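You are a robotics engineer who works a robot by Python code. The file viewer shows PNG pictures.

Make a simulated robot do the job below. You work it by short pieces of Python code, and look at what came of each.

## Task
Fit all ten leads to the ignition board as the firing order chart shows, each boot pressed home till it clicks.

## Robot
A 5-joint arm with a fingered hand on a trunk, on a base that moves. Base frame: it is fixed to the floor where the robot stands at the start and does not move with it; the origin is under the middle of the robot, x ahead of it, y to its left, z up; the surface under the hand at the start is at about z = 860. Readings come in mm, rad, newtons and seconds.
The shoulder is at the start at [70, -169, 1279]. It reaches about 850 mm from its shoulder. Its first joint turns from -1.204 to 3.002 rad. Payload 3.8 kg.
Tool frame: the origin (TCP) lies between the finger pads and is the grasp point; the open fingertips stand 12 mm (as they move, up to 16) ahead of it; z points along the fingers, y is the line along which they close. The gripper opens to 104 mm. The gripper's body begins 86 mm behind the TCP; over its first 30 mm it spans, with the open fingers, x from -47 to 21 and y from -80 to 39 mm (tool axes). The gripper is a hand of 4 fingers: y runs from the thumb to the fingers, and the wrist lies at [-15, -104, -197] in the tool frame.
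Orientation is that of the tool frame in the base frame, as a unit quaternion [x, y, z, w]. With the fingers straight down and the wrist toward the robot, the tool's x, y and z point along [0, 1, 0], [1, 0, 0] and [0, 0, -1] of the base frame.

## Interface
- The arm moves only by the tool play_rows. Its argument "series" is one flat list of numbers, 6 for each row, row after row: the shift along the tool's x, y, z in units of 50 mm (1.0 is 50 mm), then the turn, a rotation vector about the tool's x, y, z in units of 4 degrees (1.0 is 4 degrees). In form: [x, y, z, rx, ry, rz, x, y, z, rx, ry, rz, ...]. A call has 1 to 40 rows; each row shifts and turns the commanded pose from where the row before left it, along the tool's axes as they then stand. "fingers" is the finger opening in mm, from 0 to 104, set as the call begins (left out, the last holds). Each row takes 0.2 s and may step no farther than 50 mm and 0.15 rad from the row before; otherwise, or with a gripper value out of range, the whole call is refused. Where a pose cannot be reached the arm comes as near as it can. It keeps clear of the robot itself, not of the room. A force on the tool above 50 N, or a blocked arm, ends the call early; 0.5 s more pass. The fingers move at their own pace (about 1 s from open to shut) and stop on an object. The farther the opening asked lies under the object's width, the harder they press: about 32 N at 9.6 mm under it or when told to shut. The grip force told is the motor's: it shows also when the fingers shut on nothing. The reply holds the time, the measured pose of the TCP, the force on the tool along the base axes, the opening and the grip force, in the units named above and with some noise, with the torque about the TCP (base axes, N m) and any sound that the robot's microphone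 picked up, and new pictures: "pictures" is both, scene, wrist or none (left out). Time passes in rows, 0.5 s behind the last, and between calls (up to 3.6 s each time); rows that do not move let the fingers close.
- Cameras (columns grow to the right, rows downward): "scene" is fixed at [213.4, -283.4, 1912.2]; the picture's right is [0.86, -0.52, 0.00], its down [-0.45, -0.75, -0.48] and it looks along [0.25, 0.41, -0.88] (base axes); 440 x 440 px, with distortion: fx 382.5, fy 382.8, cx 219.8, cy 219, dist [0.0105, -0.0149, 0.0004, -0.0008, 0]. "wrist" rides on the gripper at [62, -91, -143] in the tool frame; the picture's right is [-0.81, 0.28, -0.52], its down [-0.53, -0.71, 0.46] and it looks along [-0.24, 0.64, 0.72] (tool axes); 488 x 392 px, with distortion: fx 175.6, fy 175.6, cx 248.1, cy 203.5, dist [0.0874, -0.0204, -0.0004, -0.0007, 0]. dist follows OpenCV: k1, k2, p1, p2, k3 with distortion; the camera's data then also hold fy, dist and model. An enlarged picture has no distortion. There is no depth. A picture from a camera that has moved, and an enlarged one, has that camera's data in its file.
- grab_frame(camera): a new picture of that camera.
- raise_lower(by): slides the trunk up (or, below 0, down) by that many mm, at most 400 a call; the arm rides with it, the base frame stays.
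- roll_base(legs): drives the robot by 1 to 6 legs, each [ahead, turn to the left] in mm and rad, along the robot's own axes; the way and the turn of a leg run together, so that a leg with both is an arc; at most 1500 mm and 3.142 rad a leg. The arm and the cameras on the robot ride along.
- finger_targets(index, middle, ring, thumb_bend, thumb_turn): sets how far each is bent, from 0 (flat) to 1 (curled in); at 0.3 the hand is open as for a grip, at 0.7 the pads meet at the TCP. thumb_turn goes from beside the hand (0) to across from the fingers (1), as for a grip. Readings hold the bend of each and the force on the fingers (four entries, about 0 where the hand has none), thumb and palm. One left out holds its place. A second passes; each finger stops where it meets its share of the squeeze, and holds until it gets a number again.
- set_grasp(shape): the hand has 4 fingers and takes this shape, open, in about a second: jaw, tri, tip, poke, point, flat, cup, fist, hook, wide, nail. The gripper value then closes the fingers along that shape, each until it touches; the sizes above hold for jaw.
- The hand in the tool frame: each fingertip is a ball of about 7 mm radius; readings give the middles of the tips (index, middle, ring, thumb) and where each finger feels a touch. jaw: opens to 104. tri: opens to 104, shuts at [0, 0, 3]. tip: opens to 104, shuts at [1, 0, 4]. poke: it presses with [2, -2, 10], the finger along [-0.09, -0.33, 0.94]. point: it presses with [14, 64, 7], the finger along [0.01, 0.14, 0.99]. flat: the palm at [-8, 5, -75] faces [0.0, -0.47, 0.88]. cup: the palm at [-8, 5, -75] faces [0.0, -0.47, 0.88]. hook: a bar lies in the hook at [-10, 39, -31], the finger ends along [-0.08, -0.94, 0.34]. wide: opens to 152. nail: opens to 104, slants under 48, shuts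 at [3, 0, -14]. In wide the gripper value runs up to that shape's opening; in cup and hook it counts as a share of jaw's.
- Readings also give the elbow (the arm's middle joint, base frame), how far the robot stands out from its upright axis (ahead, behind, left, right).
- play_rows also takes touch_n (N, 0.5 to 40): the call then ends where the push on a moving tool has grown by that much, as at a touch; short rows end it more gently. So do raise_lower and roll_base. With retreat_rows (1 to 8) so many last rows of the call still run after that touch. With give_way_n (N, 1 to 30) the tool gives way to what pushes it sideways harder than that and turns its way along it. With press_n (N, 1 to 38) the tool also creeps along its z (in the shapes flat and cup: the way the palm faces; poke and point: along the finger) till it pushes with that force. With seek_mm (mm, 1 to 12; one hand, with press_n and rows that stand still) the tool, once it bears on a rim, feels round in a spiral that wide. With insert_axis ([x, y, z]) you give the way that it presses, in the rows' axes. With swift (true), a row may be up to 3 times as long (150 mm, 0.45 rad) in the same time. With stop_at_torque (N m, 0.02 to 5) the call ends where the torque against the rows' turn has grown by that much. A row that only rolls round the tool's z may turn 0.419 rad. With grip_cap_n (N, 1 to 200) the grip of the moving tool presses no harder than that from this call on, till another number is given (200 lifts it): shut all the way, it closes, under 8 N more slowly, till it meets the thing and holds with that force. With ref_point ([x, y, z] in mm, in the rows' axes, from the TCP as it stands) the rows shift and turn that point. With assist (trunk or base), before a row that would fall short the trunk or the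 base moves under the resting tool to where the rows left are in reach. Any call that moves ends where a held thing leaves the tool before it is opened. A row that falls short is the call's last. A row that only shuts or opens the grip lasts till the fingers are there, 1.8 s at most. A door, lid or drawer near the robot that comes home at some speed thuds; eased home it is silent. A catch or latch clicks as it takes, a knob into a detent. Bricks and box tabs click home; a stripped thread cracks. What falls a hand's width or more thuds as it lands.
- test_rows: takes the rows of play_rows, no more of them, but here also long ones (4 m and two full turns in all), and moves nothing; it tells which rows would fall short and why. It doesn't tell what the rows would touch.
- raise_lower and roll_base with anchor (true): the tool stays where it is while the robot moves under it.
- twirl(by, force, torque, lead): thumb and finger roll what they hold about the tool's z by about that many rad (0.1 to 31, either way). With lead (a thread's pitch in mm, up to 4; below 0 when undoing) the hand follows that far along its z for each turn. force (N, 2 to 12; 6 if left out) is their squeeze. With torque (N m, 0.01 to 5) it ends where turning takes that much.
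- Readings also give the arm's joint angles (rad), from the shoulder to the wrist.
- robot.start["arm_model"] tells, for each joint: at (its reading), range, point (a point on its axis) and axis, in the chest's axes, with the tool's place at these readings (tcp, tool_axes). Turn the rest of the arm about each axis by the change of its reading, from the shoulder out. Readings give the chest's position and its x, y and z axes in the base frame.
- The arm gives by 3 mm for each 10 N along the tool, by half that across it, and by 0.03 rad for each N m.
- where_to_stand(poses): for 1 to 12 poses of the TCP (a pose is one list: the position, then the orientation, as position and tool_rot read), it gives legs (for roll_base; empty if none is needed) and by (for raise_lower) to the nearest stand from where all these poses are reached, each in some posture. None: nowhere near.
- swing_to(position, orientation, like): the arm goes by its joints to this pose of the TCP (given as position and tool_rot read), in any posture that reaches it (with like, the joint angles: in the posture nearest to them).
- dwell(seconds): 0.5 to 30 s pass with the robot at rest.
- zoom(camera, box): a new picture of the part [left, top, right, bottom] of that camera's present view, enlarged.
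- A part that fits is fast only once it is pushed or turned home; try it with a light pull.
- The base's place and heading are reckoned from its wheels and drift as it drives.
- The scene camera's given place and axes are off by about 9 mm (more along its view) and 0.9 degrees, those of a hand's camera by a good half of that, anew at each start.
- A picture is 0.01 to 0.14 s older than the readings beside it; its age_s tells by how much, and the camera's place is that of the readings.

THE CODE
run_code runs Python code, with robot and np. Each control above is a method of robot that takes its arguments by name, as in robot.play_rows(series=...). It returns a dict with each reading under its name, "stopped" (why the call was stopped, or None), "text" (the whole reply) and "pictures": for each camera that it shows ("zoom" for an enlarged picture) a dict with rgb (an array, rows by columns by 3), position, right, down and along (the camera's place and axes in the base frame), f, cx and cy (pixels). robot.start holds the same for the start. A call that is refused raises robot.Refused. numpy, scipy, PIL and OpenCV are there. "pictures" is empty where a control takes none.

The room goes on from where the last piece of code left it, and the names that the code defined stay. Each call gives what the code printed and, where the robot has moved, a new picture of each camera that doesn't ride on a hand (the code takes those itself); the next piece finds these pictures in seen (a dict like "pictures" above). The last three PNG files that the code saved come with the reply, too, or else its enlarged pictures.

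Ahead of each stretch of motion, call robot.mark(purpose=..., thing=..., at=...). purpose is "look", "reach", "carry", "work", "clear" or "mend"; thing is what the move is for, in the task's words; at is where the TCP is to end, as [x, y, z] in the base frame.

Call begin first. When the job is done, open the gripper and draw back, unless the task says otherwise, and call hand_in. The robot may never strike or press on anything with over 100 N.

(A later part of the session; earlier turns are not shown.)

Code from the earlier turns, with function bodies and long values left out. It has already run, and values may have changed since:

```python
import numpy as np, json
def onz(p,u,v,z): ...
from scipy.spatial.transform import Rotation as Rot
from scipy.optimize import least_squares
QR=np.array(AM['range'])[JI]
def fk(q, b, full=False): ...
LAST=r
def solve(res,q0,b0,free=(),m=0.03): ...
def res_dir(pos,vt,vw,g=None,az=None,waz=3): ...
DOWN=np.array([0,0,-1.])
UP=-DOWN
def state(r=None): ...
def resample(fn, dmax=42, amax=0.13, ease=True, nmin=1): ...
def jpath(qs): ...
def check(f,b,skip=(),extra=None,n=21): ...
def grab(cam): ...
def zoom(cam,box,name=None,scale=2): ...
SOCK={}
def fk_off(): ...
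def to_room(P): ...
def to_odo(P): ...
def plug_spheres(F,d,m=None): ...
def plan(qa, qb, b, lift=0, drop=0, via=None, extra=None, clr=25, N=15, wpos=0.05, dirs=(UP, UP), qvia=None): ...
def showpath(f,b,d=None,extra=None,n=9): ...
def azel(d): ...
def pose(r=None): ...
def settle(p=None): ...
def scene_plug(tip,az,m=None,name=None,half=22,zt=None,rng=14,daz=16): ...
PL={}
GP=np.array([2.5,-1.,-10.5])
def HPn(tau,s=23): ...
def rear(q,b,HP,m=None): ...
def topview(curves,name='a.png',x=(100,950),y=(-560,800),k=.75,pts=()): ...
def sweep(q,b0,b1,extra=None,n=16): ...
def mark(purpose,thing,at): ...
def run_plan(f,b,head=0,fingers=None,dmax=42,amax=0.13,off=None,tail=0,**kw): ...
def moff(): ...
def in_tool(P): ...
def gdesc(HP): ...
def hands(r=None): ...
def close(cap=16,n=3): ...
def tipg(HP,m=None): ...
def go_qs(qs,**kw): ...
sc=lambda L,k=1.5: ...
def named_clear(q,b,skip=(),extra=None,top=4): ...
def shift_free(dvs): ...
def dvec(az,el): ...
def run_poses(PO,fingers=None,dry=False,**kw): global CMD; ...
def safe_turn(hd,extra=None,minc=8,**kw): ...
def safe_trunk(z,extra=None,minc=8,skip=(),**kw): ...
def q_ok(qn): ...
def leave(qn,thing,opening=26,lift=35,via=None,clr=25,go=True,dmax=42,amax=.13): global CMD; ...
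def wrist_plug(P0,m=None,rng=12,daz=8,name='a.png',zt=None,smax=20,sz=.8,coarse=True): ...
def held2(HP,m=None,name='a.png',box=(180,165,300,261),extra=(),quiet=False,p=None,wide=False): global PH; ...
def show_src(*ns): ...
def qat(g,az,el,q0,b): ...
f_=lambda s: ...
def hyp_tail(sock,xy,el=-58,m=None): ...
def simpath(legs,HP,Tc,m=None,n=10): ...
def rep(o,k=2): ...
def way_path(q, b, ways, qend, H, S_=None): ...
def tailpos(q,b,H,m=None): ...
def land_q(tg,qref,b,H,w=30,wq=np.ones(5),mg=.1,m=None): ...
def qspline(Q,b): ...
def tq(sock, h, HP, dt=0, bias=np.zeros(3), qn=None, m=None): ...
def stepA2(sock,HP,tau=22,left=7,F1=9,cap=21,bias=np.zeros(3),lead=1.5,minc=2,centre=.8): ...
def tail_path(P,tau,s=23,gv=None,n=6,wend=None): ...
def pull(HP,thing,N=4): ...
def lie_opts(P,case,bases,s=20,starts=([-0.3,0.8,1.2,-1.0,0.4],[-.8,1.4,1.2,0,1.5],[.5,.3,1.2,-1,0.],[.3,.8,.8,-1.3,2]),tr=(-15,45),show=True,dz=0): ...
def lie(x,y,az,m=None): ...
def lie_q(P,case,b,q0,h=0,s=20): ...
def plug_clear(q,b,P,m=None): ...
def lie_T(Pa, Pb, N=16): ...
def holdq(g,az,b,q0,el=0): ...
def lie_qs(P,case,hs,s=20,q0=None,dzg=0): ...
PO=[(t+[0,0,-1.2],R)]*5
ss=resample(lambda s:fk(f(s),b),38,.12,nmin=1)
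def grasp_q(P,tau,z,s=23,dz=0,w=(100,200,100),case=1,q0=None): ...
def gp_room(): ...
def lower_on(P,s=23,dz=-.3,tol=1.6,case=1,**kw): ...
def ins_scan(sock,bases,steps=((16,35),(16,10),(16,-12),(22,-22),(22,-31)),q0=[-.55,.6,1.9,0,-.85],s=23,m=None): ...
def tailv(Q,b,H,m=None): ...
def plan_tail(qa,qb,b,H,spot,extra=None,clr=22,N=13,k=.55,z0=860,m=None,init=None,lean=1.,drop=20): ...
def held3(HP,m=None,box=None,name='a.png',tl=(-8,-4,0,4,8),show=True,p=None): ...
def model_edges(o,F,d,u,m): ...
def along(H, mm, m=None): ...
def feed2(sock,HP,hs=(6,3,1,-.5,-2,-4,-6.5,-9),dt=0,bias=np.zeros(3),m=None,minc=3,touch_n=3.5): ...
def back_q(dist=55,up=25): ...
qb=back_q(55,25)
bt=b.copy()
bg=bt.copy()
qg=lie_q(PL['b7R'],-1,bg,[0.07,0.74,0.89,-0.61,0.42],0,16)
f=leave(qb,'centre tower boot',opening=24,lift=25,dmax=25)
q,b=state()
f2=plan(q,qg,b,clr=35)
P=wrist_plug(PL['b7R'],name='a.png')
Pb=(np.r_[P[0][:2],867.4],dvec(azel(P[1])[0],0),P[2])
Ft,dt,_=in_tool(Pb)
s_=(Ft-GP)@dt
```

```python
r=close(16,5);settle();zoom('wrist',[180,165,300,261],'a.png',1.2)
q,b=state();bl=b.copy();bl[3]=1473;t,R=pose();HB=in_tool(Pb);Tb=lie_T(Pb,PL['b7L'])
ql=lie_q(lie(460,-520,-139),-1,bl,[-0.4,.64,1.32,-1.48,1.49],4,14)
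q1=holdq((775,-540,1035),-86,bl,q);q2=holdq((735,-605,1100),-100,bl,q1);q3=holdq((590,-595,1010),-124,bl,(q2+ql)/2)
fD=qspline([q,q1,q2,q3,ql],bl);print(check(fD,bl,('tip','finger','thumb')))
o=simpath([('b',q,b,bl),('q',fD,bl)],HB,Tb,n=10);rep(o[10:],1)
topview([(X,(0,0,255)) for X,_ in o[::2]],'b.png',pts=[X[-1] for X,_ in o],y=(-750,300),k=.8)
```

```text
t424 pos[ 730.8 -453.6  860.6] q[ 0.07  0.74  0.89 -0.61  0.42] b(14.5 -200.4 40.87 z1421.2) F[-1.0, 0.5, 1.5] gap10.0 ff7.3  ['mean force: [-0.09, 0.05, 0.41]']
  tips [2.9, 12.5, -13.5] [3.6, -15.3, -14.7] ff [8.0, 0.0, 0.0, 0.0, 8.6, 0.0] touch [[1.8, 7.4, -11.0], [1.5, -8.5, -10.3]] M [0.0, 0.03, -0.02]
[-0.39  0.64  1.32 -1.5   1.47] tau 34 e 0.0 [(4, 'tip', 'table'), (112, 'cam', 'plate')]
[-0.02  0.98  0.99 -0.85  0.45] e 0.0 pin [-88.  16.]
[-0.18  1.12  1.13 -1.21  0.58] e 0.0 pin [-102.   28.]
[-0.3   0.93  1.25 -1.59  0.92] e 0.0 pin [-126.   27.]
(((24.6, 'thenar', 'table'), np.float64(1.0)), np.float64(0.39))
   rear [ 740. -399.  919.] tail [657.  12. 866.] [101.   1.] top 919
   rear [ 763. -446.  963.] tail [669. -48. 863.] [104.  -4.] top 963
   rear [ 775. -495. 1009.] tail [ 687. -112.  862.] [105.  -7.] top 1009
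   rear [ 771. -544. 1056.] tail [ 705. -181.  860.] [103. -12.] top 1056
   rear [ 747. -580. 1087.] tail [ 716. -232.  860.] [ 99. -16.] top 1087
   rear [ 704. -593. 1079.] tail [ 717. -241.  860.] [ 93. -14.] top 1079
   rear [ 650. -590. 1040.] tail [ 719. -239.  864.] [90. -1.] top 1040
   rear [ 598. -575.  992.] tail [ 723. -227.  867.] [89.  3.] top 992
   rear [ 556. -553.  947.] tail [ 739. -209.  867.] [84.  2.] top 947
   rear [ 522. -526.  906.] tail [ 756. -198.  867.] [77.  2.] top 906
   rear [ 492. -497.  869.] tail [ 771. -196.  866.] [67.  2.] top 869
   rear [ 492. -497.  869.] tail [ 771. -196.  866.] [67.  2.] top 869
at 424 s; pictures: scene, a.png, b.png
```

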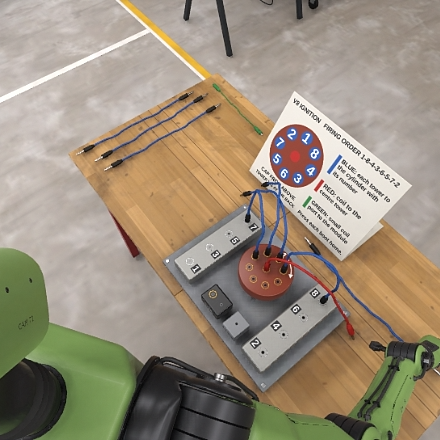

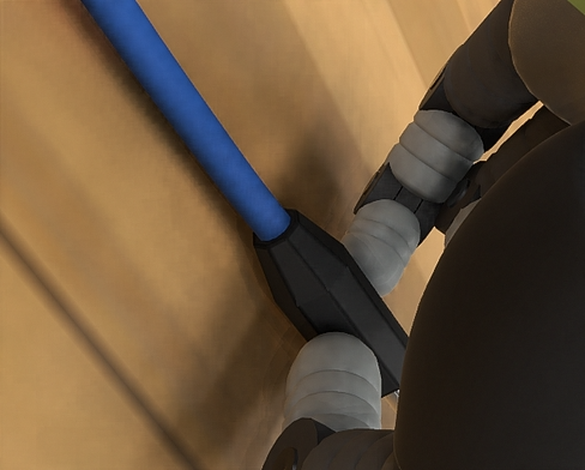

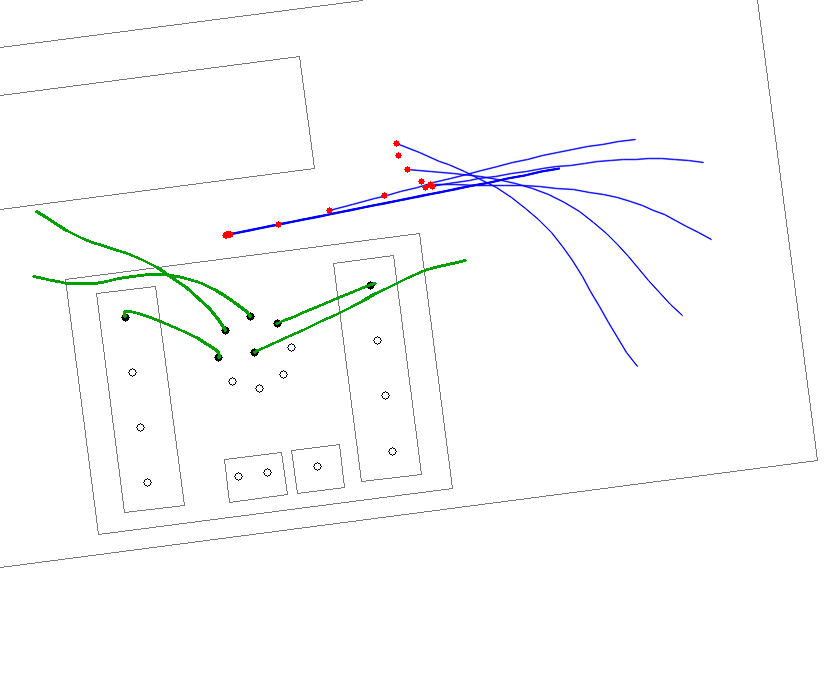

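```python
mark('carry','blue lead for tower 4, out into the open',fk(ql,bl)[0]);safe_trunk(1473);settle();CMD=pose();hands();q,b=state()
ql=lie_q(lie(468,-522,-139),-1,b,[-0.4,.64,1.32,-1.48,1.49],3.5,14)
q1=holdq((805,-540,1040),-82,b,q);q2=holdq((770,-605,1105),-98,b,q1);q3=holdq((610,-598,1015),-123,b,(q2+ql)/2)
fD=qspline([q,q1,q2,q3,ql],b);print(check(fD,b,('tip','finger','thumb')))
assert min(LAST['finger forces'][0],LAST['finger forces'][4])>4
run_plan(fD,b,dmax=28,amax=.09,off=moff());hands();settle();CMD=pose();print(gp_room())
S1=grab('scene');pb=zoom('scene',[290,250,440,400],'b.png',1.6)
```

```text
trunk (6, 'tip', 'table')
t426 pos[ 730.7 -453.5  909.9] q[ 0.07  0.74  0.9  -0.61  0.42] b(15.5 -199.3 40.87 z1472.0) F[0.2, -0.6, 0.6] gap9.9 ff7.6  
  tips [2.9, 12.5, -13.5] [3.6, -15.3, -14.7] ff [7.6, 0.0, 0.0, 0.1, 7.4, 0.0] touch [[2.2, 6.4, -11.6], [0.5, -9.4, -11.9]] M [-0.01, 0.01, 0.01]
[-0.36  0.65  1.29 -1.5   1.44] tau 35 e 0.0 [(4, 'tip', 'table'), (113, 'cam', 'plate')]
[ 0.12  0.96  0.84 -0.71  0.3 ] e 0.0 pin [-84.  16.]
[-0.01  1.09  0.98 -1.07  0.46] e 0.0 pin [-100.   25.]
[-0.26  0.95  1.2  -1.55  0.88] e 0.0 pin [-125.   26.]
(((23.5, 'thenar', 'table'), np.float64(1.0)), np.float64(0.43))
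t432 pos[ 455.8 -534.5  864.7] q[-0.36  0.65  1.29 -1.5   1.45] b(15.2 -199.3 40.87 z1472.0) F[-0.5, 0.3, 0.4] gap10.0 ff7.7  
   rows 27 err [-0.4 -1.3  1. ] [0.1 0.2 0.2]
  tips [2.9, 12.5, -13.5] [1.6, -13.4, -15.1] ff [8.6, 0.0, 0.1, 0.1, 9.0, 0.0] touch [[0.5, 6.1, -11.1], [0.8, -8.9, -10.9]] M [-0.02, -0.02, -0.04]
[ 479.15 -514.36  871.41]
at 432 s; pictures: scene, b.png
```

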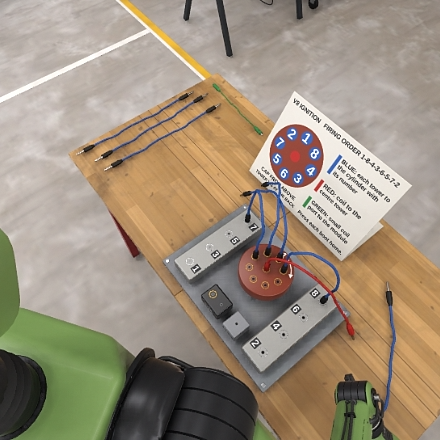

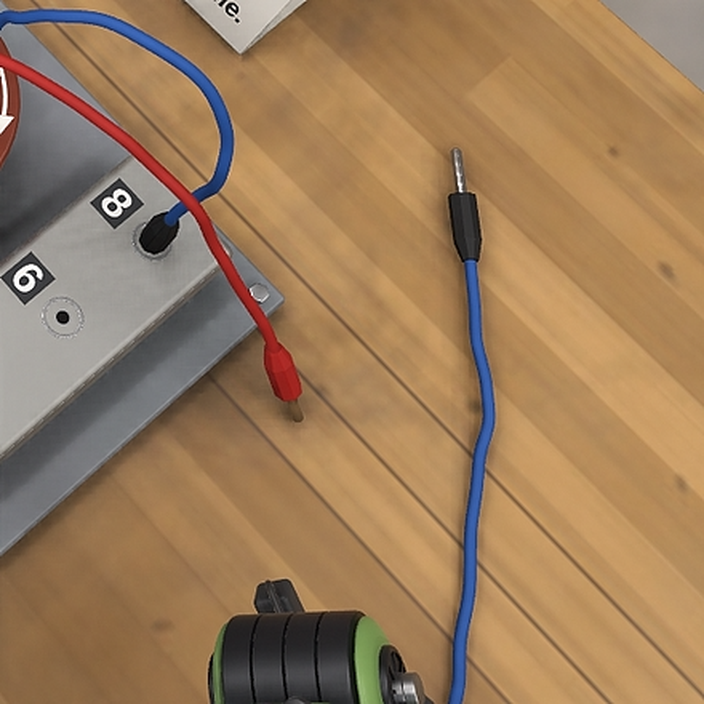

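```python
q,b=state();qd=shift_free([[0,0,-2.5]])[0];qu=shift_free([[2,1,14],[8,5,35],[22,14,50]])
mark('clear','blue lead for tower 4, right boot',fk(qu[-1],b)[0])
go_qs([qd]);go_qs([state()[0]]*2+qu,fingers=26);settle();CMD=pose()
S1=grab('scene');pb=zoom('scene',[340,260,440,360],'b.png',1.6)
```

```text
t432 pos[ 456.4 -535.7  862. ] q[-0.36  0.64  1.27 -1.49  1.45] b(15.1 -199.4 40.87 z1472.0) F[0.4, -1.2, 0.5] gap10.0 ff8.1  
   rows 1 err [-0.2 -1.  -1.3] [-0.1 -0.  -0.4]
t435 pos[ 481.5 -520.5  914.6] q[-0.48  0.75  1.56 -1.54  1.36] b(15.3 -199.3 40.87 z1472.0) F[-0.3, 0.3, 0.6] gap26.4 ff0.0  
   rows 5 err [ 0.4 -0.4 -1.1] [-0.1 -0.  -0.2]
at 435 s; pictures: scene, b.png
```

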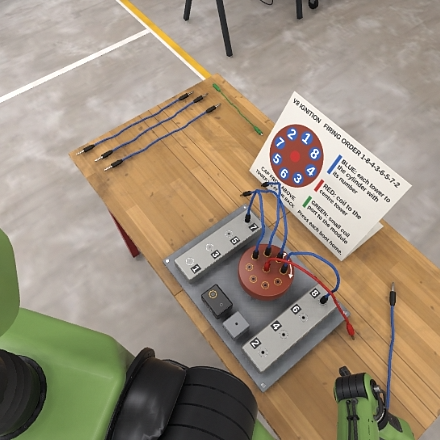

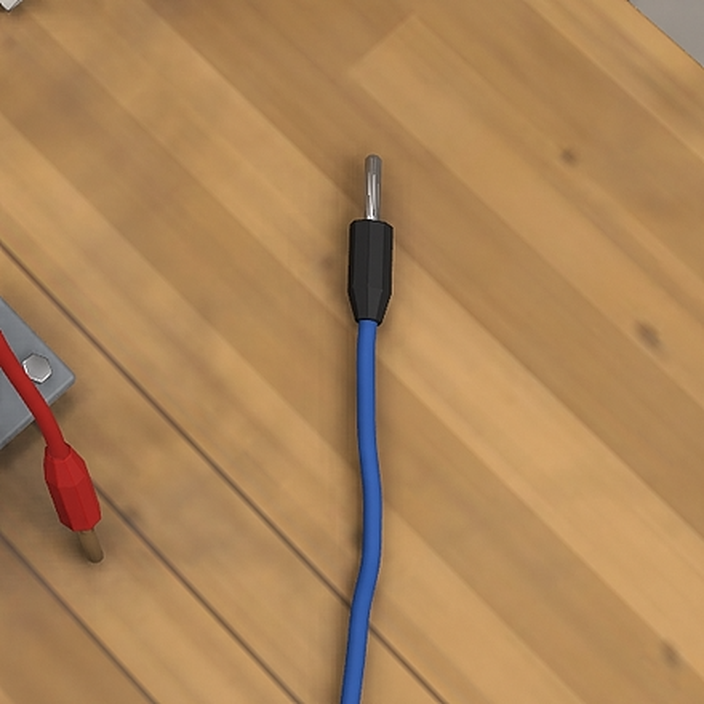

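```python
def px_plug(p,tip,rear_,k,m=None,name='a.png'):
    tp=onz(p,*sc(tip,k),866);rr=onz(p,*sc(rear_,k),866);return scene_plug(tp,np.degrees(np.arctan2(*(tp-rr)[1::-1])),m,name)[0]
P=px_plug(pb,[373,157],[369,320],1.6);q,b=state()
oo=lie_opts(P,1,[(b[0],b[1],40.87,z) for z in (1340,1360,1380,1400,1420,1440)],23,tr=(10,30),starts=([.34,.5,1.,-.9,1.4],))
```

```text
face [ 802.25 -236.92  867.31] az 46.3 score 0.99 fit 93/104 0.08
   0 hd 41 z 1340 [ 0.31  0.63  1.11 -1.08  1.51] tau 17 e 0.0 [(33, 'wrist', 'cordred'), (34, 'palm', 'table')]
   1 hd 41 z 1360 [ 0.23  0.63  1.09 -0.88  1.64] tau 25 e 1.0 [(24, 'wrist', 'cordred'), (26, 'palm', 'table')]
at 435 s; pictures: a.png
```

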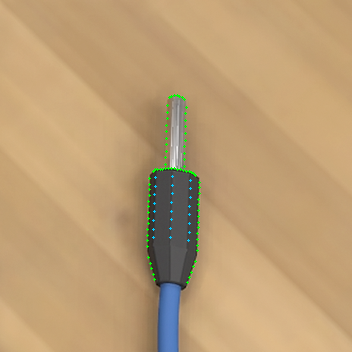

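```python
P=(P[0]+[1,-1.5,0],P[1],P[2]);qn=grasp_q(P,22,1362,q0=[.27,.63,1.1,-.98,1.57]);f=plan(q,qn,b,clr=35);print(check(f,b,(),None,31));bg=b.copy();bg[3]=1362;print(sweep(qn,b,bg))
mark('reach','blue lead for tower 4, left boot',fk(qn,bg)[0]);run_plan(f,b,off=moff(),dmax=38,amax=.12,fingers=25);settle();CMD=pose()
P2_=wrist_plug(P,name='a.png')
```

```text
1362 [ 0.27  0.61  1.05 -0.92  1.58] tau 20 dy 0.00 roll -0.5 [(0, 'tip', 'table'), (28, 'wrist', 'cordred')]
(((54.1, 'tip', 'table'), np.float64(0.03)), np.float64(0.47))
((0.2, 'tip', 'table'), np.float64(1.0))
t438 pos[ 777.2 -273.6  963.4] q[ 0.27  0.61  1.05 -0.92  1.57] b(15.1 -199.4 40.87 z1472.0) F[0.3, 0.9, -0.1] gap25.8 ff0.0  
   rows 12 err [-1.6  2.6 -2.2] [ 0.4 -0.2 -0.4]
face [ 798.49 -238.76  867.17] az 46.3 el 2.1 score 0.68 fit 46/56 0.05 moved [-4.76 -0.35 -0.14] u [-0.04 -0.01  1.  ]
at 438 s; pictures: scene, a.png
```

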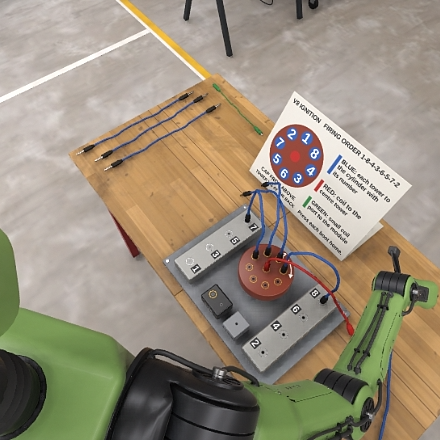

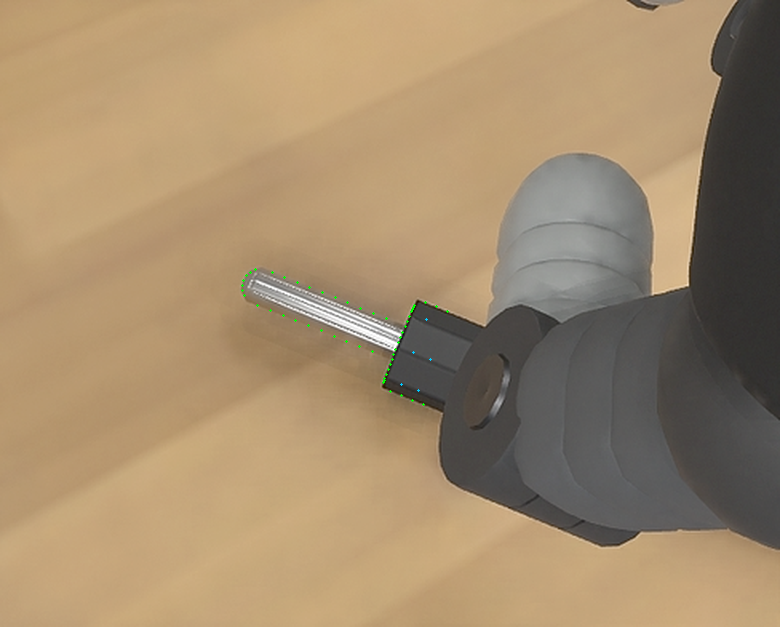

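```python
P=(np.r_[P2_[0][:2],867.4],dvec(46.3,0),P2_[2]);r=lower_on(P,s=23,dz=-1.2,touch_n=6);hands()
P3_=wrist_plug(P,name='a.png',coarse=False);print(gdesc(in_tool(P3_)))
```

```text
to go [  -1.78   -5.34 -106.03]
t439 pos[ 774.9 -278.   963.4] q[ 0.26  0.61  1.06 -0.93  1.59] b(15.1 -199.6 40.87 z1472.0) F[1.2, -0.9, -0.7] gap25.8 ff0.1  
   rows 1 err [ 0.3  0.1 -1. ] [-0.2  0.1 -0.1]
to go [  -1.98    0.76 -106.61]
trunk (28, 'palm', 'table')
t446 pos[ 775.7 -279.2  856.4] q[ 0.26  0.61  1.06 -0.93  1.59] b(15.9 -200.5 40.87 z1364.5) F[-0.2, 0.4, -0.1] gap25.8 ff0.1  
dead reckoning s 23.4 axis-GP [ 0.2 -0.7 -0.4] mid 0.4 tau 22.0 dy -0.003
  tips [2.6, 19.9, -13.8] [1.1, -19.1, -15.0] ff [0.0, 0.0, 0.0, 0.1, 0.0, 0.0] touch None M [0.01, -0.06, 0.01]
face [ 798.68 -238.6   868.08] az 46.2 el 2.4 score 0.00 fit 82/87 0.08 moved [0.19 0.17 0.68] u [-0.05 -0.01  1.  ]
s 23.7 axis-GP [ 0.1 -0.7 -0.1] mid 0.4 tau 19.6 dy -0.002
at 446 s; pictures: scene, a.png
```

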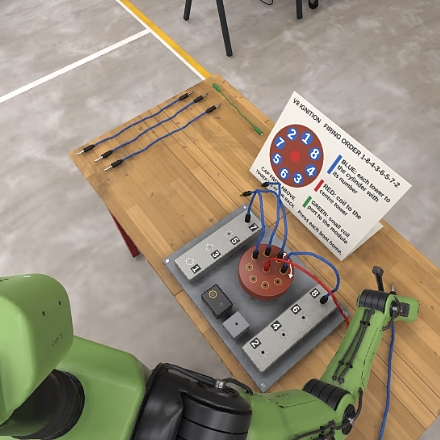

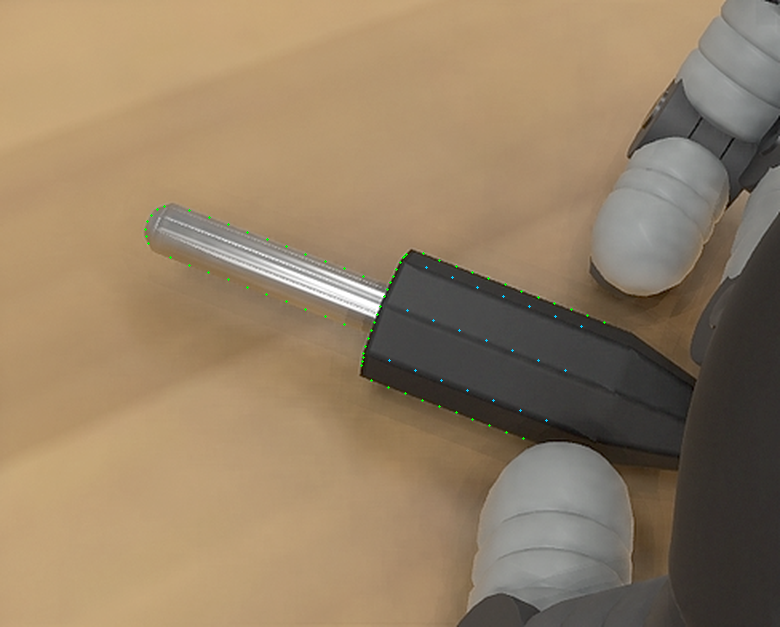

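```python
t,R=CMD;run_poses([(t+[0,0,-1.1],R)]);r=close(16,5);settle()
HP=held2(in_tool(P3_),name='a.png')
q,b=state();bu=b.copy();bu[3]=1473;bi=bu.copy();bi[2]=np.radians(58);Hc=HPn(14,23);sock=SOCK['t4'];sk=to_odo(sock);EX=plug_spheres(Hc[0],Hc[1])
qh,_,e=solve(res_dir(sk+[-14,-8,32],Hc[1],DOWN,g=tipg(Hc)),[-.55,.6,1.9,0,-.85],bi);qi,_,e=solve(res_dir(sk+[0,0,-30],Hc[1],DOWN,g=tipg(Hc)),qh,bi);print(qh,named_clear(qh,bi,(),EX),named_clear(qh,bu,(),EX))
Tb=lie_T(P,lie(470,-520,-139))
for spot in ((590,-400),):
    ql=land_q(np.array([*spot,864.]),np.array([-.1,1.,2.2,-1.6,.9]),bu,Hc)
    fb=plan_tail(ql,qh,bu,Hc,spot,EX,lean=.3,clr=30);fa=qspline([q,ql]+[fb(s) for s in (.3,.65,1)],bu);showpath(fa,bu,Hc[1],EX,7);print(check(fa,bu,(),EX,31),sweep(qh,bu,bi,EX,25))
    o=simpath([('b',q,b,bu),('q',fa,bu),('b',qh,bu,bi),('q',jpath([qh,qi]),bi)],Hc,Tb,n=10);rep(o[10:31],2);rep(o[-1:])
topview([(X,(0,0,255)) for X,_ in o[::2]],'b.png',pts=[X[-1] for X,_ in o],y=(-750,300),k=.8)
```

```text
t446 pos[ 774.7 -278.7  855.6] q[ 0.26  0.61  1.06 -0.93  1.59] b(16.0 -200.6 40.87 z1364.5) F[-0.4, 0.9, 0.3] gap25.8 ff0.1  
   rows 1 err [-0.7  0.3 -0.2] [ 0.1  0.1 -0. ]
t449 pos[ 774.7 -278.8  855.5] q[ 0.26  0.61  1.06 -0.93  1.59] b(16.0 -200.6 40.87 z1364.5) F[0.4, -0.2, -0.4] gap9.8 ff15.3  ['mean force: [-0.09, -0.03, 0.01]']
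  tips [3.0, 11.0, -13.6] [3.6, -14.5, -16.2] ff [14.3, 0.0, 0.0, 0.0, 13.9, 0.1] touch [[3.6, 7.4, -14.3], [2.7, -8.7, -13.7]] M [0.01, 0.01, 0.04]
s 23.2 axis-GP [ 1.  -0.1 -2.7] mid -1.8 tau 19.9 dy -0.005 roll -5 tilt 92.0 fit 74/80 tip 7 0.07 fc 1.0 tip [53.46 -1.41  4.89]
[-0.71  0.84  1.68  0.57 -0.81] [(25, 'tip', 'cordred'), (32, 'plug', 'cap'), (40, 'plug', 'cordL8'), (41, 'plug', 'boott8')] [(58, 'plug', 'bankR'), (69, 'plug', 'cordred'), (82, 'plug', 'cordL8'), (85, 'plug', 'bootc8')]
[-0.13  0.96  2.36 -1.78  0.98] tail [ 591. -400.  864.] rear [ 607. -258. 1212.] [-98.  30.] [(130, 'tip', 'cordL8')]
0.00 [ 773. -281.  977.] [0.71 0.69 0.14] [ 0.26  0.61  1.06 -0.93  1.59] (63.4, 'wrist', 'cordL8')
0.17 [ 739. -267. 1146.] [ 0.56  0.83 -0.04] [ 0.15  0.8   1.72 -1.46  1.4 ] (110.9, 'plug', 'chart')
0.33 [ 644. -260. 1220.] [ 0.35  0.89 -0.31] [ 0.    0.93  2.21 -1.79  1.17] (130.0, 'tip', 'cordL8')
0.50 [ 587. -261. 1186.] [-0.01  0.81 -0.59] [-0.21  0.96  2.36 -1.7   0.87] (72.5, 'plug', 'cordL8')
0.67 [ 563. -267. 1073.] [-0.46  0.52 -0.72] [-0.47  0.91  2.18 -1.16  0.45] (34.5, 'finger', 'cordL8')
0.83 [ 533. -255. 1005.] [-0.55  0.03 -0.83] [-0.66  0.87  1.96 -0.36 -0.15] (40.1, 'tip', 'cordred')
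1.00 [ 506. -236. 1034.] [-0. -0. -1.] [-0.71  0.84  1.68  0.57 -0.81] (58.2, 'plug', 'bankR')
(((26.4, 'finger', 'cordred'), np.float64(0.77)), np.float64(0.15)) ((25.3, 'tip', 'cordred'), np.float64(1.0))
   rear [ 772. -269.  969.] tail [ 489. -563.  863.] [-134.   -4.] top 969
   rear [ 723. -257. 1166.] tail [ 562. -485.  861.] [-128.  -49.] top 1166
   rear [ 620. -258. 1222.] tail [ 591. -394.  867.] [-98. -86.] top 1226
   rear [ 589. -260. 1127.] tail [ 592. -399.  858.] [150. -62.] top 1147
   rear [ 560. -246. 1021.] tail [ 599. -404.  705.] [-172.  -72.] top 1029
   rear [ 518. -219. 1049.] tail [ 613. -406.  709.] [-97. -74.] top 1052
   rear [ 518. -189. 1049.] tail [ 616. -407.  715.] [-72. -65.] top 1051
   rear [ 516. -160. 1049.] tail [ 614. -399.  725.] [-68. -57.] top 1050
   rear [ 513. -130. 1049.] tail [ 604. -373.  725.] [-69. -57.] top 1050
   rear [ 508. -101. 1049.] tail [ 593. -346.  725.] [-70. -57.] top 1050
   rear [ 502.  -72. 1049.] tail [ 589. -328.  740.] [-69. -57.] top 1054
   rear [ 502.  -72. 1049.] tail [ 589. -328.  740.] [-69. -57.] top 1054
   rear [515. -64. 987.] tail [ 583. -315.  672.] [-72. -60.] top 992
   rear [515. -64. 987.] tail [ 583. -315.  672.] [-72. -60.] top 992
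at 449 s; pictures: scene, a.png, b.png
```

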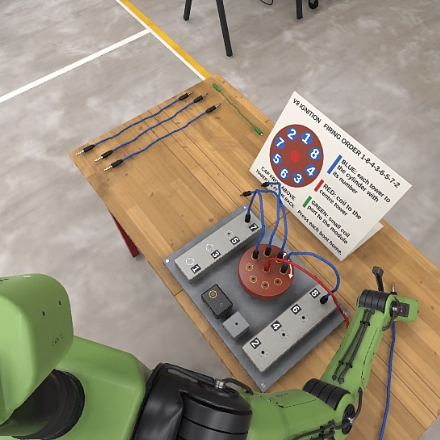

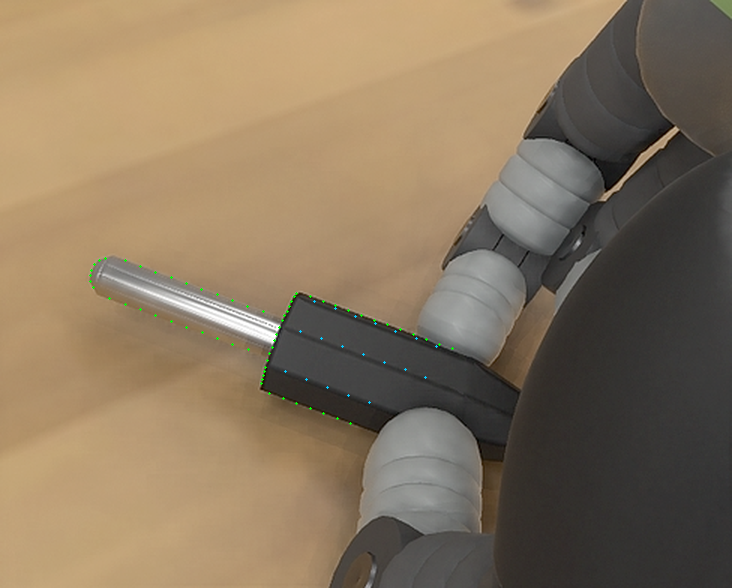

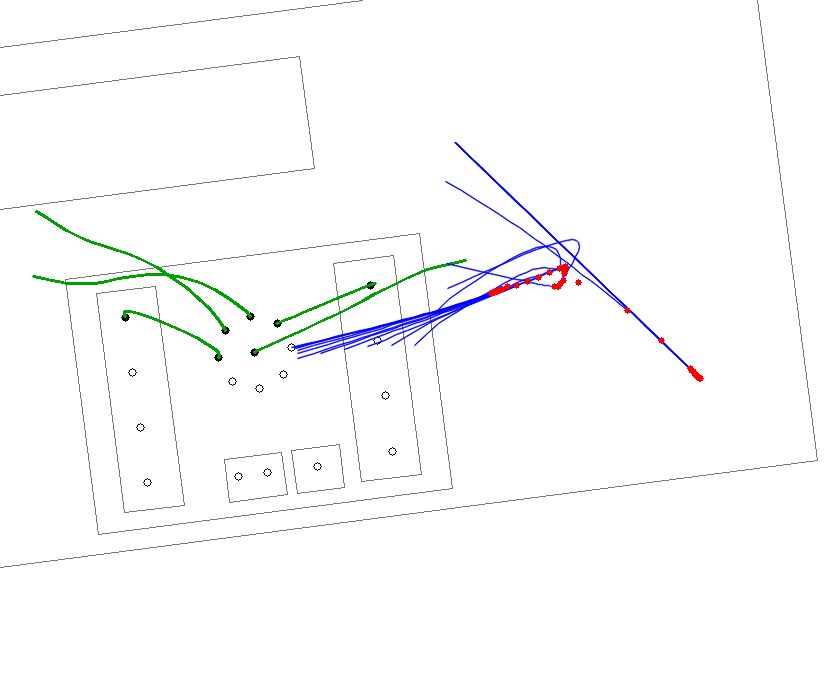

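```python
q,b=state();print(q,b,LAST['finger_force'] if 'finger_force' in LAST else '')
def mid_q(qa,qb,s,rear_xyz,b,H,w=40):
    ql_=qa+(qb-qa)*s;return least_squares(lambda x:np.r_[to_room(rear(x,b,H)[0])-np.array(rear_xyz),(x-ql_)*w],ql_,bounds=(QR[:,0]+.1,QR[:,1]-.1)).x
spot=(575,-430)
ql=land_q(np.array([*spot,866.]),np.array([-.1,1.,2.2,-1.6,.9]),bu,Hc)
qk=mid_q(ql,qh,.5,(555,-255,1105),bu,Hc)
fa=qspline([q,ql,qk,qh],bu);showpath(fa,bu,Hc[1],EX,9);print(check(fa,bu,(),EX,31),sweep(qh,bu,bi,EX,25))
o=simpath([('b',q,b,bu),('q',fa,bu),('b',qh,bu,bi),('q',jpath([qh,qi]),bi)],Hc,Tb,n=12);rep(o[12:37],2);rep(o[-1:])
topview([(X,(0,0,255)) for X,_ in o[::2]],'b.png',pts=[X[-1] for X,_ in o],y=(-750,300),k=.8)
```

```text
[ 0.26  0.61  1.06 -0.93  1.59] [  16.   -200.6     0.71 1364.5 ] 15.3
[-0.15  1.    2.33 -1.87  0.99] tail [ 576. -430.  866.] rear [ 604. -287. 1209.] [-103.   35.] [(137, 'thenar', 'cordL8')]
0.00 [ 773. -281.  977.] [0.71 0.69 0.14] [ 0.26  0.61  1.06 -0.93  1.59] (63.4, 'wrist', 'cordL8')
0.12 [ 757. -275. 1087.] [0.69 0.73 0.03] [ 0.21  0.72  1.49 -1.36  1.52] (110.3, 'wrist', 'cordL8')
0.25 [ 701. -276. 1168.] [ 0.62  0.77 -0.12] [ 0.13  0.82  1.88 -1.71  1.41] (126.2, 'tip', 'cordL8')
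0.38 [ 636. -283. 1206.] [ 0.45  0.83 -0.34] [-0.    0.92  2.18 -1.89  1.22] (132.4, 'tip', 'cordL8')
0.50 [ 587. -290. 1198.] [ 0.08  0.76 -0.65] [-0.21  1.02  2.36 -1.83  0.9 ] (102.9, 'plug', 'cordL8')
0.62 [ 556. -285. 1150.] [-0.38  0.38 -0.84] [-0.47  1.09  2.39 -1.49  0.47] (84.6, 'finger', 'cordL8')
0.75 [ 535. -264. 1081.] [-0.54 -0.09 -0.84] [-0.67  1.09  2.27 -0.92  0.01] (53.5, 'finger', 'cordL8')
0.88 [ 525. -237. 1035.] [-0.35 -0.22 -0.91] [-0.73  0.99  2.01 -0.21 -0.42] (50.0, 'tip', 'cordred')
1.00 [ 506. -236. 1034.] [-0. -0. -1.] [-0.71  0.84  1.68  0.57 -0.81] (58.2, 'plug', 'bankR')
(((46.7, 'tip', 'cordred'), np.float64(0.83)), np.float64(0.11)) ((25.3, 'tip', 'cordred'), np.float64(1.0))
   rear [ 772. -269.  969.] tail [ 489. -563.  863.] [-134.   -4.] top 969
   rear [ 741. -265. 1113.] tail [ 527. -521.  861.] [-129.  -32.] top 1113
   rear [ 659. -275. 1197.] tail [ 557. -468.  862.] [-114.  -67.] top 1198
   rear [ 597. -287. 1204.] tail [ 586. -437.  867.] [-96. -86.] top 1214
   rear [ 568. -269. 1138.] tail [ 635. -436.  860.] [-134.  -65.] top 1161
   rear [ 547. -225. 1057.] tail [ 639. -435.  860.] [-116.  -35.] top 1088
   rear [ 518. -219. 1049.] tail [ 641. -435.  860.] [-60. -69.] top 1108
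   rear [ 518. -194. 1049.] tail [ 641. -436.  860.] [-63. -60.] top 1103
   rear [ 517. -169. 1049.] tail [ 640. -434.  861.] [-65. -52.] top 1097
   rear [ 515. -145. 1049.] tail [ 631. -414.  862.] [-67. -51.] top 1097
   rear [ 512. -120. 1049.] tail [ 622. -392.  862.] [-68. -51.] top 1097
   rear [ 507.  -96. 1049.] tail [ 613. -369.  862.] [-69. -51.] top 1097
   rear [ 502.  -72. 1049.] tail [ 605. -346.  862.] [-69. -51.] top 1097
   rear [ 502.  -72. 1049.] tail [ 605. -346.  862.] [-69. -51.] top 1097
   rear [515. -64. 987.] tail [ 605. -349.  859.] [-72. -52.] top 1058
   rear [515. -64. 987.] tail [ 605. -349.  859.] [-72. -52.] top 1058
at 449 s; pictures: b.png
```

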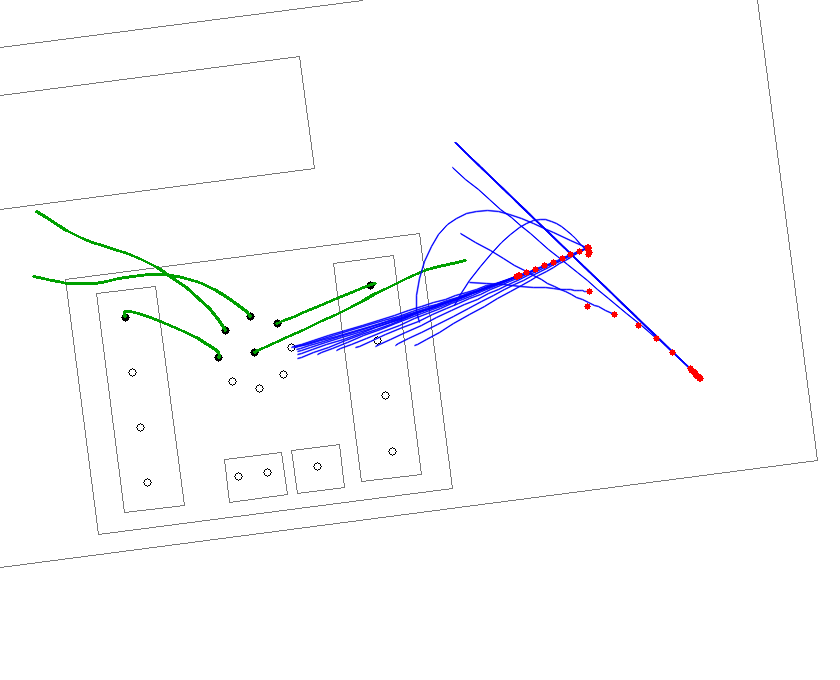

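```python
for spot,zz in (((575,-420),845),((590,-410),850)):
    ql=land_q(np.array([*spot,zz]),np.array([-.1,1.,2.2,-1.6,.9]),bu,Hc)
    qk=mid_q(ql,qh,.5,(550,-245,1090),bu,Hc)
    fa=qspline([q,ql,qk,qh],bu);print(check(fa,bu,(),EX,31))
    o=simpath([('b',q,b,bu),('q',fa,bu),('b',qh,bu,bi),('q',jpath([qh,qi]),bi)],Hc,Tb,n=12);rep(o[14:26],2);rep(o[-1:])
    if spot[0]==575: qlA,qkA=ql,qk
```

```text
[-0.17  0.95  2.33 -1.83  0.99] tail [ 576. -420.  845.] rear [ 597. -277. 1190.] [-100.   33.] [(121, 'thenar', 'cordL8')]
(((45.2, 'tip', 'cordred'), np.float64(0.8)), np.float64(0.13))
   rear [ 735. -259. 1100.] tail [ 521. -527.  861.] [-128.  -28.] top 1100
   rear [ 653. -266. 1178.] tail [ 541. -492.  862.] [-114.  -58.] top 1179
   rear [ 592. -278. 1188.] tail [ 552. -467.  862.] [-116.  -75.] top 1196
   rear [ 564. -262. 1129.] tail [ 558. -466.  861.] [-144.  -56.] top 1151
   rear [ 545. -222. 1055.] tail [ 566. -463.  860.] [-129.  -34.] top 1085
   rear [ 518. -219. 1049.] tail [ 568. -463.  860.] [-78. -69.] top 1108
   rear [ 518. -206. 1049.] tail [ 568. -463.  860.] [-79. -64.] top 1106
   rear [515. -64. 987.] tail [ 551. -363.  859.] [-83. -51.] top 1057
   rear [515. -64. 987.] tail [ 551. -363.  859.] [-83. -51.] top 1057
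[-0.15  0.95  2.32 -1.78  0.97] tail [ 591. -410.  850.] rear [ 608. -267. 1197.] [-98.  32.] [(121, 'thenar', 'cordL8')]
(((46.1, 'tip', 'cordred'), np.float64(0.8)), np.float64(0.13))
   rear [ 742. -253. 1106.] tail [ 530. -518.  861.] [-129.  -30.] top 1106
   rear [ 664. -257. 1186.] tail [ 558. -473.  862.] [-116.  -61.] top 1187
   rear [ 600. -269. 1193.] tail [ 570. -447.  862.] [-117.  -78.] top 1201
   rear [ 566. -259. 1131.] tail [ 575. -447.  860.] [-148.  -58.] top 1153
   rear [ 545. -223. 1055.] tail [ 579. -447.  860.] [-130.  -33.] top 1085
   rear [ 518. -219. 1049.] tail [ 581. -447.  859.] [-74. -73.] top 1110
   rear [ 518. -206. 1049.] tail [ 581. -448.  860.] [-75. -69.] top 1108
   rear [515. -64. 987.] tail [ 563. -361.  859.] [-81. -52.] top 1057
   rear [515. -64. 987.] tail [ 563. -361.  859.] [-81. -52.] top 1057
at 449 s; pictures: none, as the robot has not moved
```

```python
mark('carry','blue lead to tower 4',fk(qh,bi)[0]);safe_trunk(1473);settle();CMD=pose();q,b=state()
fa=qspline([q,ql,qk,qh],b);print(check(fa,b,(),EX,31))
run_plan(fa,b,dmax=28,amax=.115,off=moff());hands();settle();CMD=pose()
HP=held2(HP,wide=True,name=None);HP=held3(HP,name='a.png')
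S1=grab('scene');zoom('scene',[280,260,440,420],'b.png',1.6);
```

```text
trunk (10, 'tip', 'table')
t450 pos[ 774.5 -279.9  963.7] q[ 0.26  0.62  1.06 -0.93  1.6 ] b(15.3 -200.4 40.87 z1471.2) F[0.8, -0.4, 0.4] gap9.7 ff16.1  
(((46.1, 'tip', 'cordred'), np.float64(0.8)), np.float64(0.13))
Traceback (most recent call last):
  File "code291", line 3, in <module>
    run_plan(fa,b,dmax=28,amax=.115,off=moff());hands();settle();CMD=pose()
    ~~~~~~~~^^^^^^^^^^^^^^^^^^^^^^^^^^^^^^^^^^^
  File "code103", line 6, in run_plan
    return run_poses([CMD]*head+PO+[PO[-1]]*tail,fingers,**kw)
  File "code159", line 7, in run_poses
    if 'every row is in reach' not in tx: raise Short('dry run: '+tx[:400])
                                          ^^^^^^^^^^^^^^^^^^^^^^^^^^^^^^^^^
Short: dry run: would fall short: row 33, 35, 36, 37 (row 33: the arm can't take that pose from this posture; short by 4.0 mm and 0.052 rad; no clear posture reaches the last pose from here; with assist the robot looks for a place from which the rows are in reach)
fingertips at the last pose, as now bent (base frame): [[500.0, -223.0, 1031.0], [472.0, -255.0, 1053.0], [471.0, -259.0, 1070.0], [511.0, -246.0, 1031
at 451 s; pictures: scene
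```

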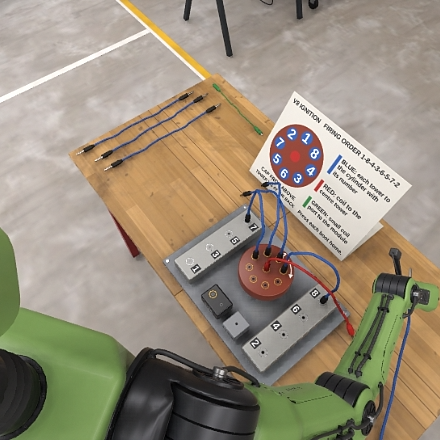

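```python
tx=robot.test_rows(series=[0]*6);print(tx['text'],list(tx.keys()))
tx=robot.test_rows(series=[20,0,0,0,0,0]);print(tx['text'])
```

```text
every row is in reach
fingertips at the last pose, as now bent (base frame): [[781.0, -289.0, 978.0], [753.0, -300.0, 1014.0], [738.0, -310.0, 1015.0], [763.0, -272.0, 980.0]] ['stopped', 'text', 'every row is in reach', 'fingertips at the last pose, as now bent (base frame)', 'pictures']
would fall short: row 1 (row 1: the arm can't take that pose from this posture; short by 976.0 mm and 0.017 rad; no clear posture reaches the last pose from here; with assist the robot looks for a place from which the rows are in reach)
fingertips at the last pose, as now bent (base frame): [[1446.0, 357.0, 1352.0], [1417.0, 347.0, 1389.0], [1403.0, 337.0, 1389.0], [1428.0, 374.0, 1355.0]]
at 451 s; pictures: scene
```

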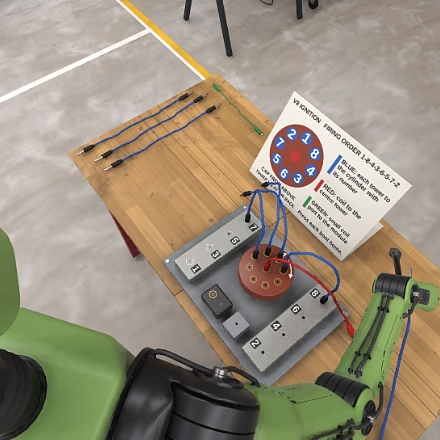

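```python
KEY='fingertips at the last pose, as now bent (base frame)'
def true_cmd(show=True):
    T_=lambda s:np.array(robot.test_rows(series=s)[KEY],float)
    a=T_([0]*6);M=np.c_[[(T_(list(np.r_[np.eye(3)[i]*70,0,0,0]))-a).mean(0) for i in range(3)]].T/3500
    U_,_,V_=np.linalg.svd(M);R=U_@V_;t=(a-np.array(LAST['fingertips'])@R.T).mean(0)
    if show: tm,Rm=pose();print('cmd-pose',(t-tm).round(1),np.degrees(Rot.from_matrix(Rm.T@R).as_rotvec()).round(2))
    return t,R
TC=true_cmd();print(fk_off())
CMD=TC;q,b=state();fa=qspline([q,ql,qk,qh],b)
ss=resample(lambda s:fk(fa(s),b),28,.115,nmin=1);PO=[fk(fa(s),b) for s in ss];run_poses(PO,dry=True);print(q_ok(qh))
```

```text
Traceback (most recent call last):
  File "code293", line 8, in <module>
    TC=true_cmd();print(fk_off())
  File "code293", line 4, in true_cmd
    a=T_([0]*6);M=np.c_[[(T_(list(np.r_[np.eye(3)[i]*70,0,0,0]))-a).mean(0) for i in range(3)]].T/3500
                          ~~^^^^^^^^^^^^^^^^^^^^^^^^^^^^^^^^^^^^
  File "code293", line 3, in <lambda>
    T_=lambda s:np.array(robot.test_rows(series=s)[KEY],float)
                         ~~~~~~~~~~~~~~~^^^^^^^^^^
Refused: 70.0 is not a number from -30 to 30
at 451 s; pictures: scene
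```

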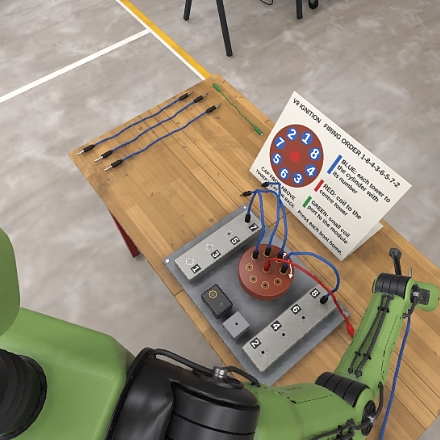

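```python
def true_cmd(show=True):
    T_=lambda s:np.array(robot.test_rows(series=[float(v) for v in s])[KEY],float)
    a=T_([0]*6);M=np.c_[[(T_(np.r_[np.eye(3)[i]*28,0,0,0])-a).mean(0) for i in range(3)]].T/1400
    U_,_,V_=np.linalg.svd(M);R=U_@V_;t=(a-np.array(LAST['fingertips'])@R.T).mean(0)
    if show: tm,Rm=pose();print('cmd-pose',(t-tm).round(1),np.degrees(Rot.from_matrix(Rm.T@R).as_rotvec()).round(2))
    return t,R
TC=true_cmd();print(fk_off())
CMD=TC;q,b=state();fa=qspline([q,ql,qk,qh],b)
ss=resample(lambda s:fk(fa(s),b),28,.115,nmin=1);PO=[fk(fa(s),b) for s in ss];run_poses(PO,dry=True);print(np.array([fa(s) for s in ss[-8:]]))
```

```text
cmd-pose [ 0.2  1.9 -0.5] [-0.2   0.06  0.05]
(array([ 0.07, -2.23,  1.68]), array([0.23, 0.06, 0.09]))
37 every row is in reach
[[-0.72  1.01  2.09 -0.43 -0.24]
 [-0.73  0.99  2.03 -0.28 -0.33]
 [-0.73  0.96  1.97 -0.12 -0.42]
 [-0.73  0.94  1.91  0.03 -0.51]
 [-0.73  0.91  1.84  0.19 -0.6 ]
 [-0.72  0.88  1.78  0.34 -0.69]
 [-0.72  0.85  1.71  0.49 -0.77]
 [-0.71  0.84  1.68  0.57 -0.81]]
at 451 s; pictures: scene
```

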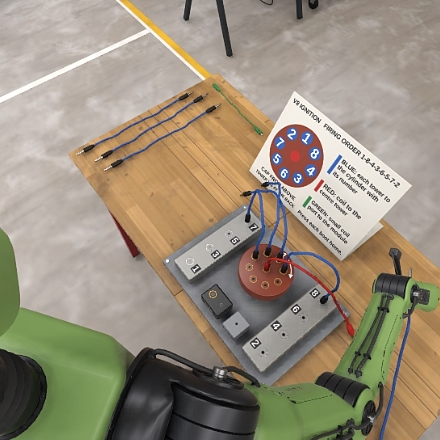

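```python
def sync(show=False):
    global CMD
    settle();CMD=true_cmd(show)
def leave(qn,thing,opening=26,lift=35,via=None,clr=25,go=True,dmax=38,amax=.12):
    sync();q,b=state();t,R=pose();f=plan(q,qn,b,lift=lift,dirs=(-R[:,2],UP),via=via,clr=clr);print(check(lambda s:f(.1+.9*s),b,(),None,31))
    if go: mark('clear',thing,fk(qn,b)[0]);run_plan(f,b,head=1,fingers=opening,off=moff(),dmax=dmax,amax=amax);sync()
    else: showpath(f,b,None,None,6)
    return f
def go_f(f,**kw):
    sync();kw.setdefault('dmax',36);kw.setdefault('amax',.12);r=run_plan(f,state()[1],off=moff(),**kw);sync();return r
mark('carry','blue lead to tower 4',fk(qh,bi)[0])
go_f(fa,dmax=28,amax=.115);hands()
HP=held2(HP,wide=True,name=None);HP=held3(HP,name='a.png')
S1=grab('scene');zoom('scene',[280,260,440,420],'b.png',1.6);
```

```text
t458 pos[ 517.1 -228.3 1033.2] q[-0.71  0.84  1.68  0.57 -0.81] b(15.0 -200.4 40.87 z1471.3) F[-0.3, 0.3, 0.1] gap8.4 ff16.0  
   rows 37 err [-0.  -0.6  1.6] [-0.1 -0.1 -0.1]
  tips [3.3, 10.4, -14.8] [3.0, -13.1, -15.3] ff [15.3, 0.1, 0.1, 0.1, 14.6, 0.1] touch [[3.3, 6.0, -11.5], [1.8, -9.3, -13.4]] M [0.01, 0.03, 0.01]
s 24.2 axis-GP [ 0.   0.4 -1. ] mid -1.3 tau 1.8 dy -0.037 roll -4 tilt 12.5 fit 60/66 tip 7 0.07 fc 0.9 tip [56.66 -2.58 -9.83]
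-8 s 24.1 axis-GP [ 0.   0.4 -0.9] mid -1.3 tau -0.8 dy -0.067 tip [ 56.52  -4.2  -12.16] kinds [(20, 20), (15, 26), (0, 10), (7, 7), (4, 4)] rms 0.085 sc 21.5
-4 s 24.1 axis-GP [ 0.   0.5 -0.8] mid -1.3 tau 0.8 dy -0.049 tip [ 56.59  -3.09 -10.53] kinds [(20, 20), (16, 26), (0, 10), (7, 7), (4, 4)] rms 0.072 sc 26.0
0 s 24.1 axis-GP [ 0.   0.5 -0.8] mid -1.3 tau 0.3 dy -0.054 tip [ 56.57  -3.43 -11.04] kinds [(20, 20), (15, 26), (0, 10), (7, 7), (4, 4)] rms 0.075 sc 22.3
4 s 24.1 axis-GP [ 0.   0.5 -0.8] mid -1.3 tau 0.3 dy -0.054 tip [ 56.57  -3.43 -11.03] kinds [(20, 20), (15, 26), (0, 10), (7, 7), (4, 4)] rms 0.075 sc 22.3
8 s 24.5 axis-GP [ 0.6 -1.  -3. ] mid -1.3 tau 10.3 dy 0.064 tip [56.64  1.48 -3.74] kinds [(18, 20), (19, 26), (0, 10), (7, 7), (16, 18)] rms 0.097 sc 42.9
held s 24.5 axis-GP [ 0.6 -1.  -3. ] mid -1.3 tau 10.3 dy 0.064 tip [56.64  1.48 -3.74] n 1
at 459 s; pictures: scene, a.png, b.png
```

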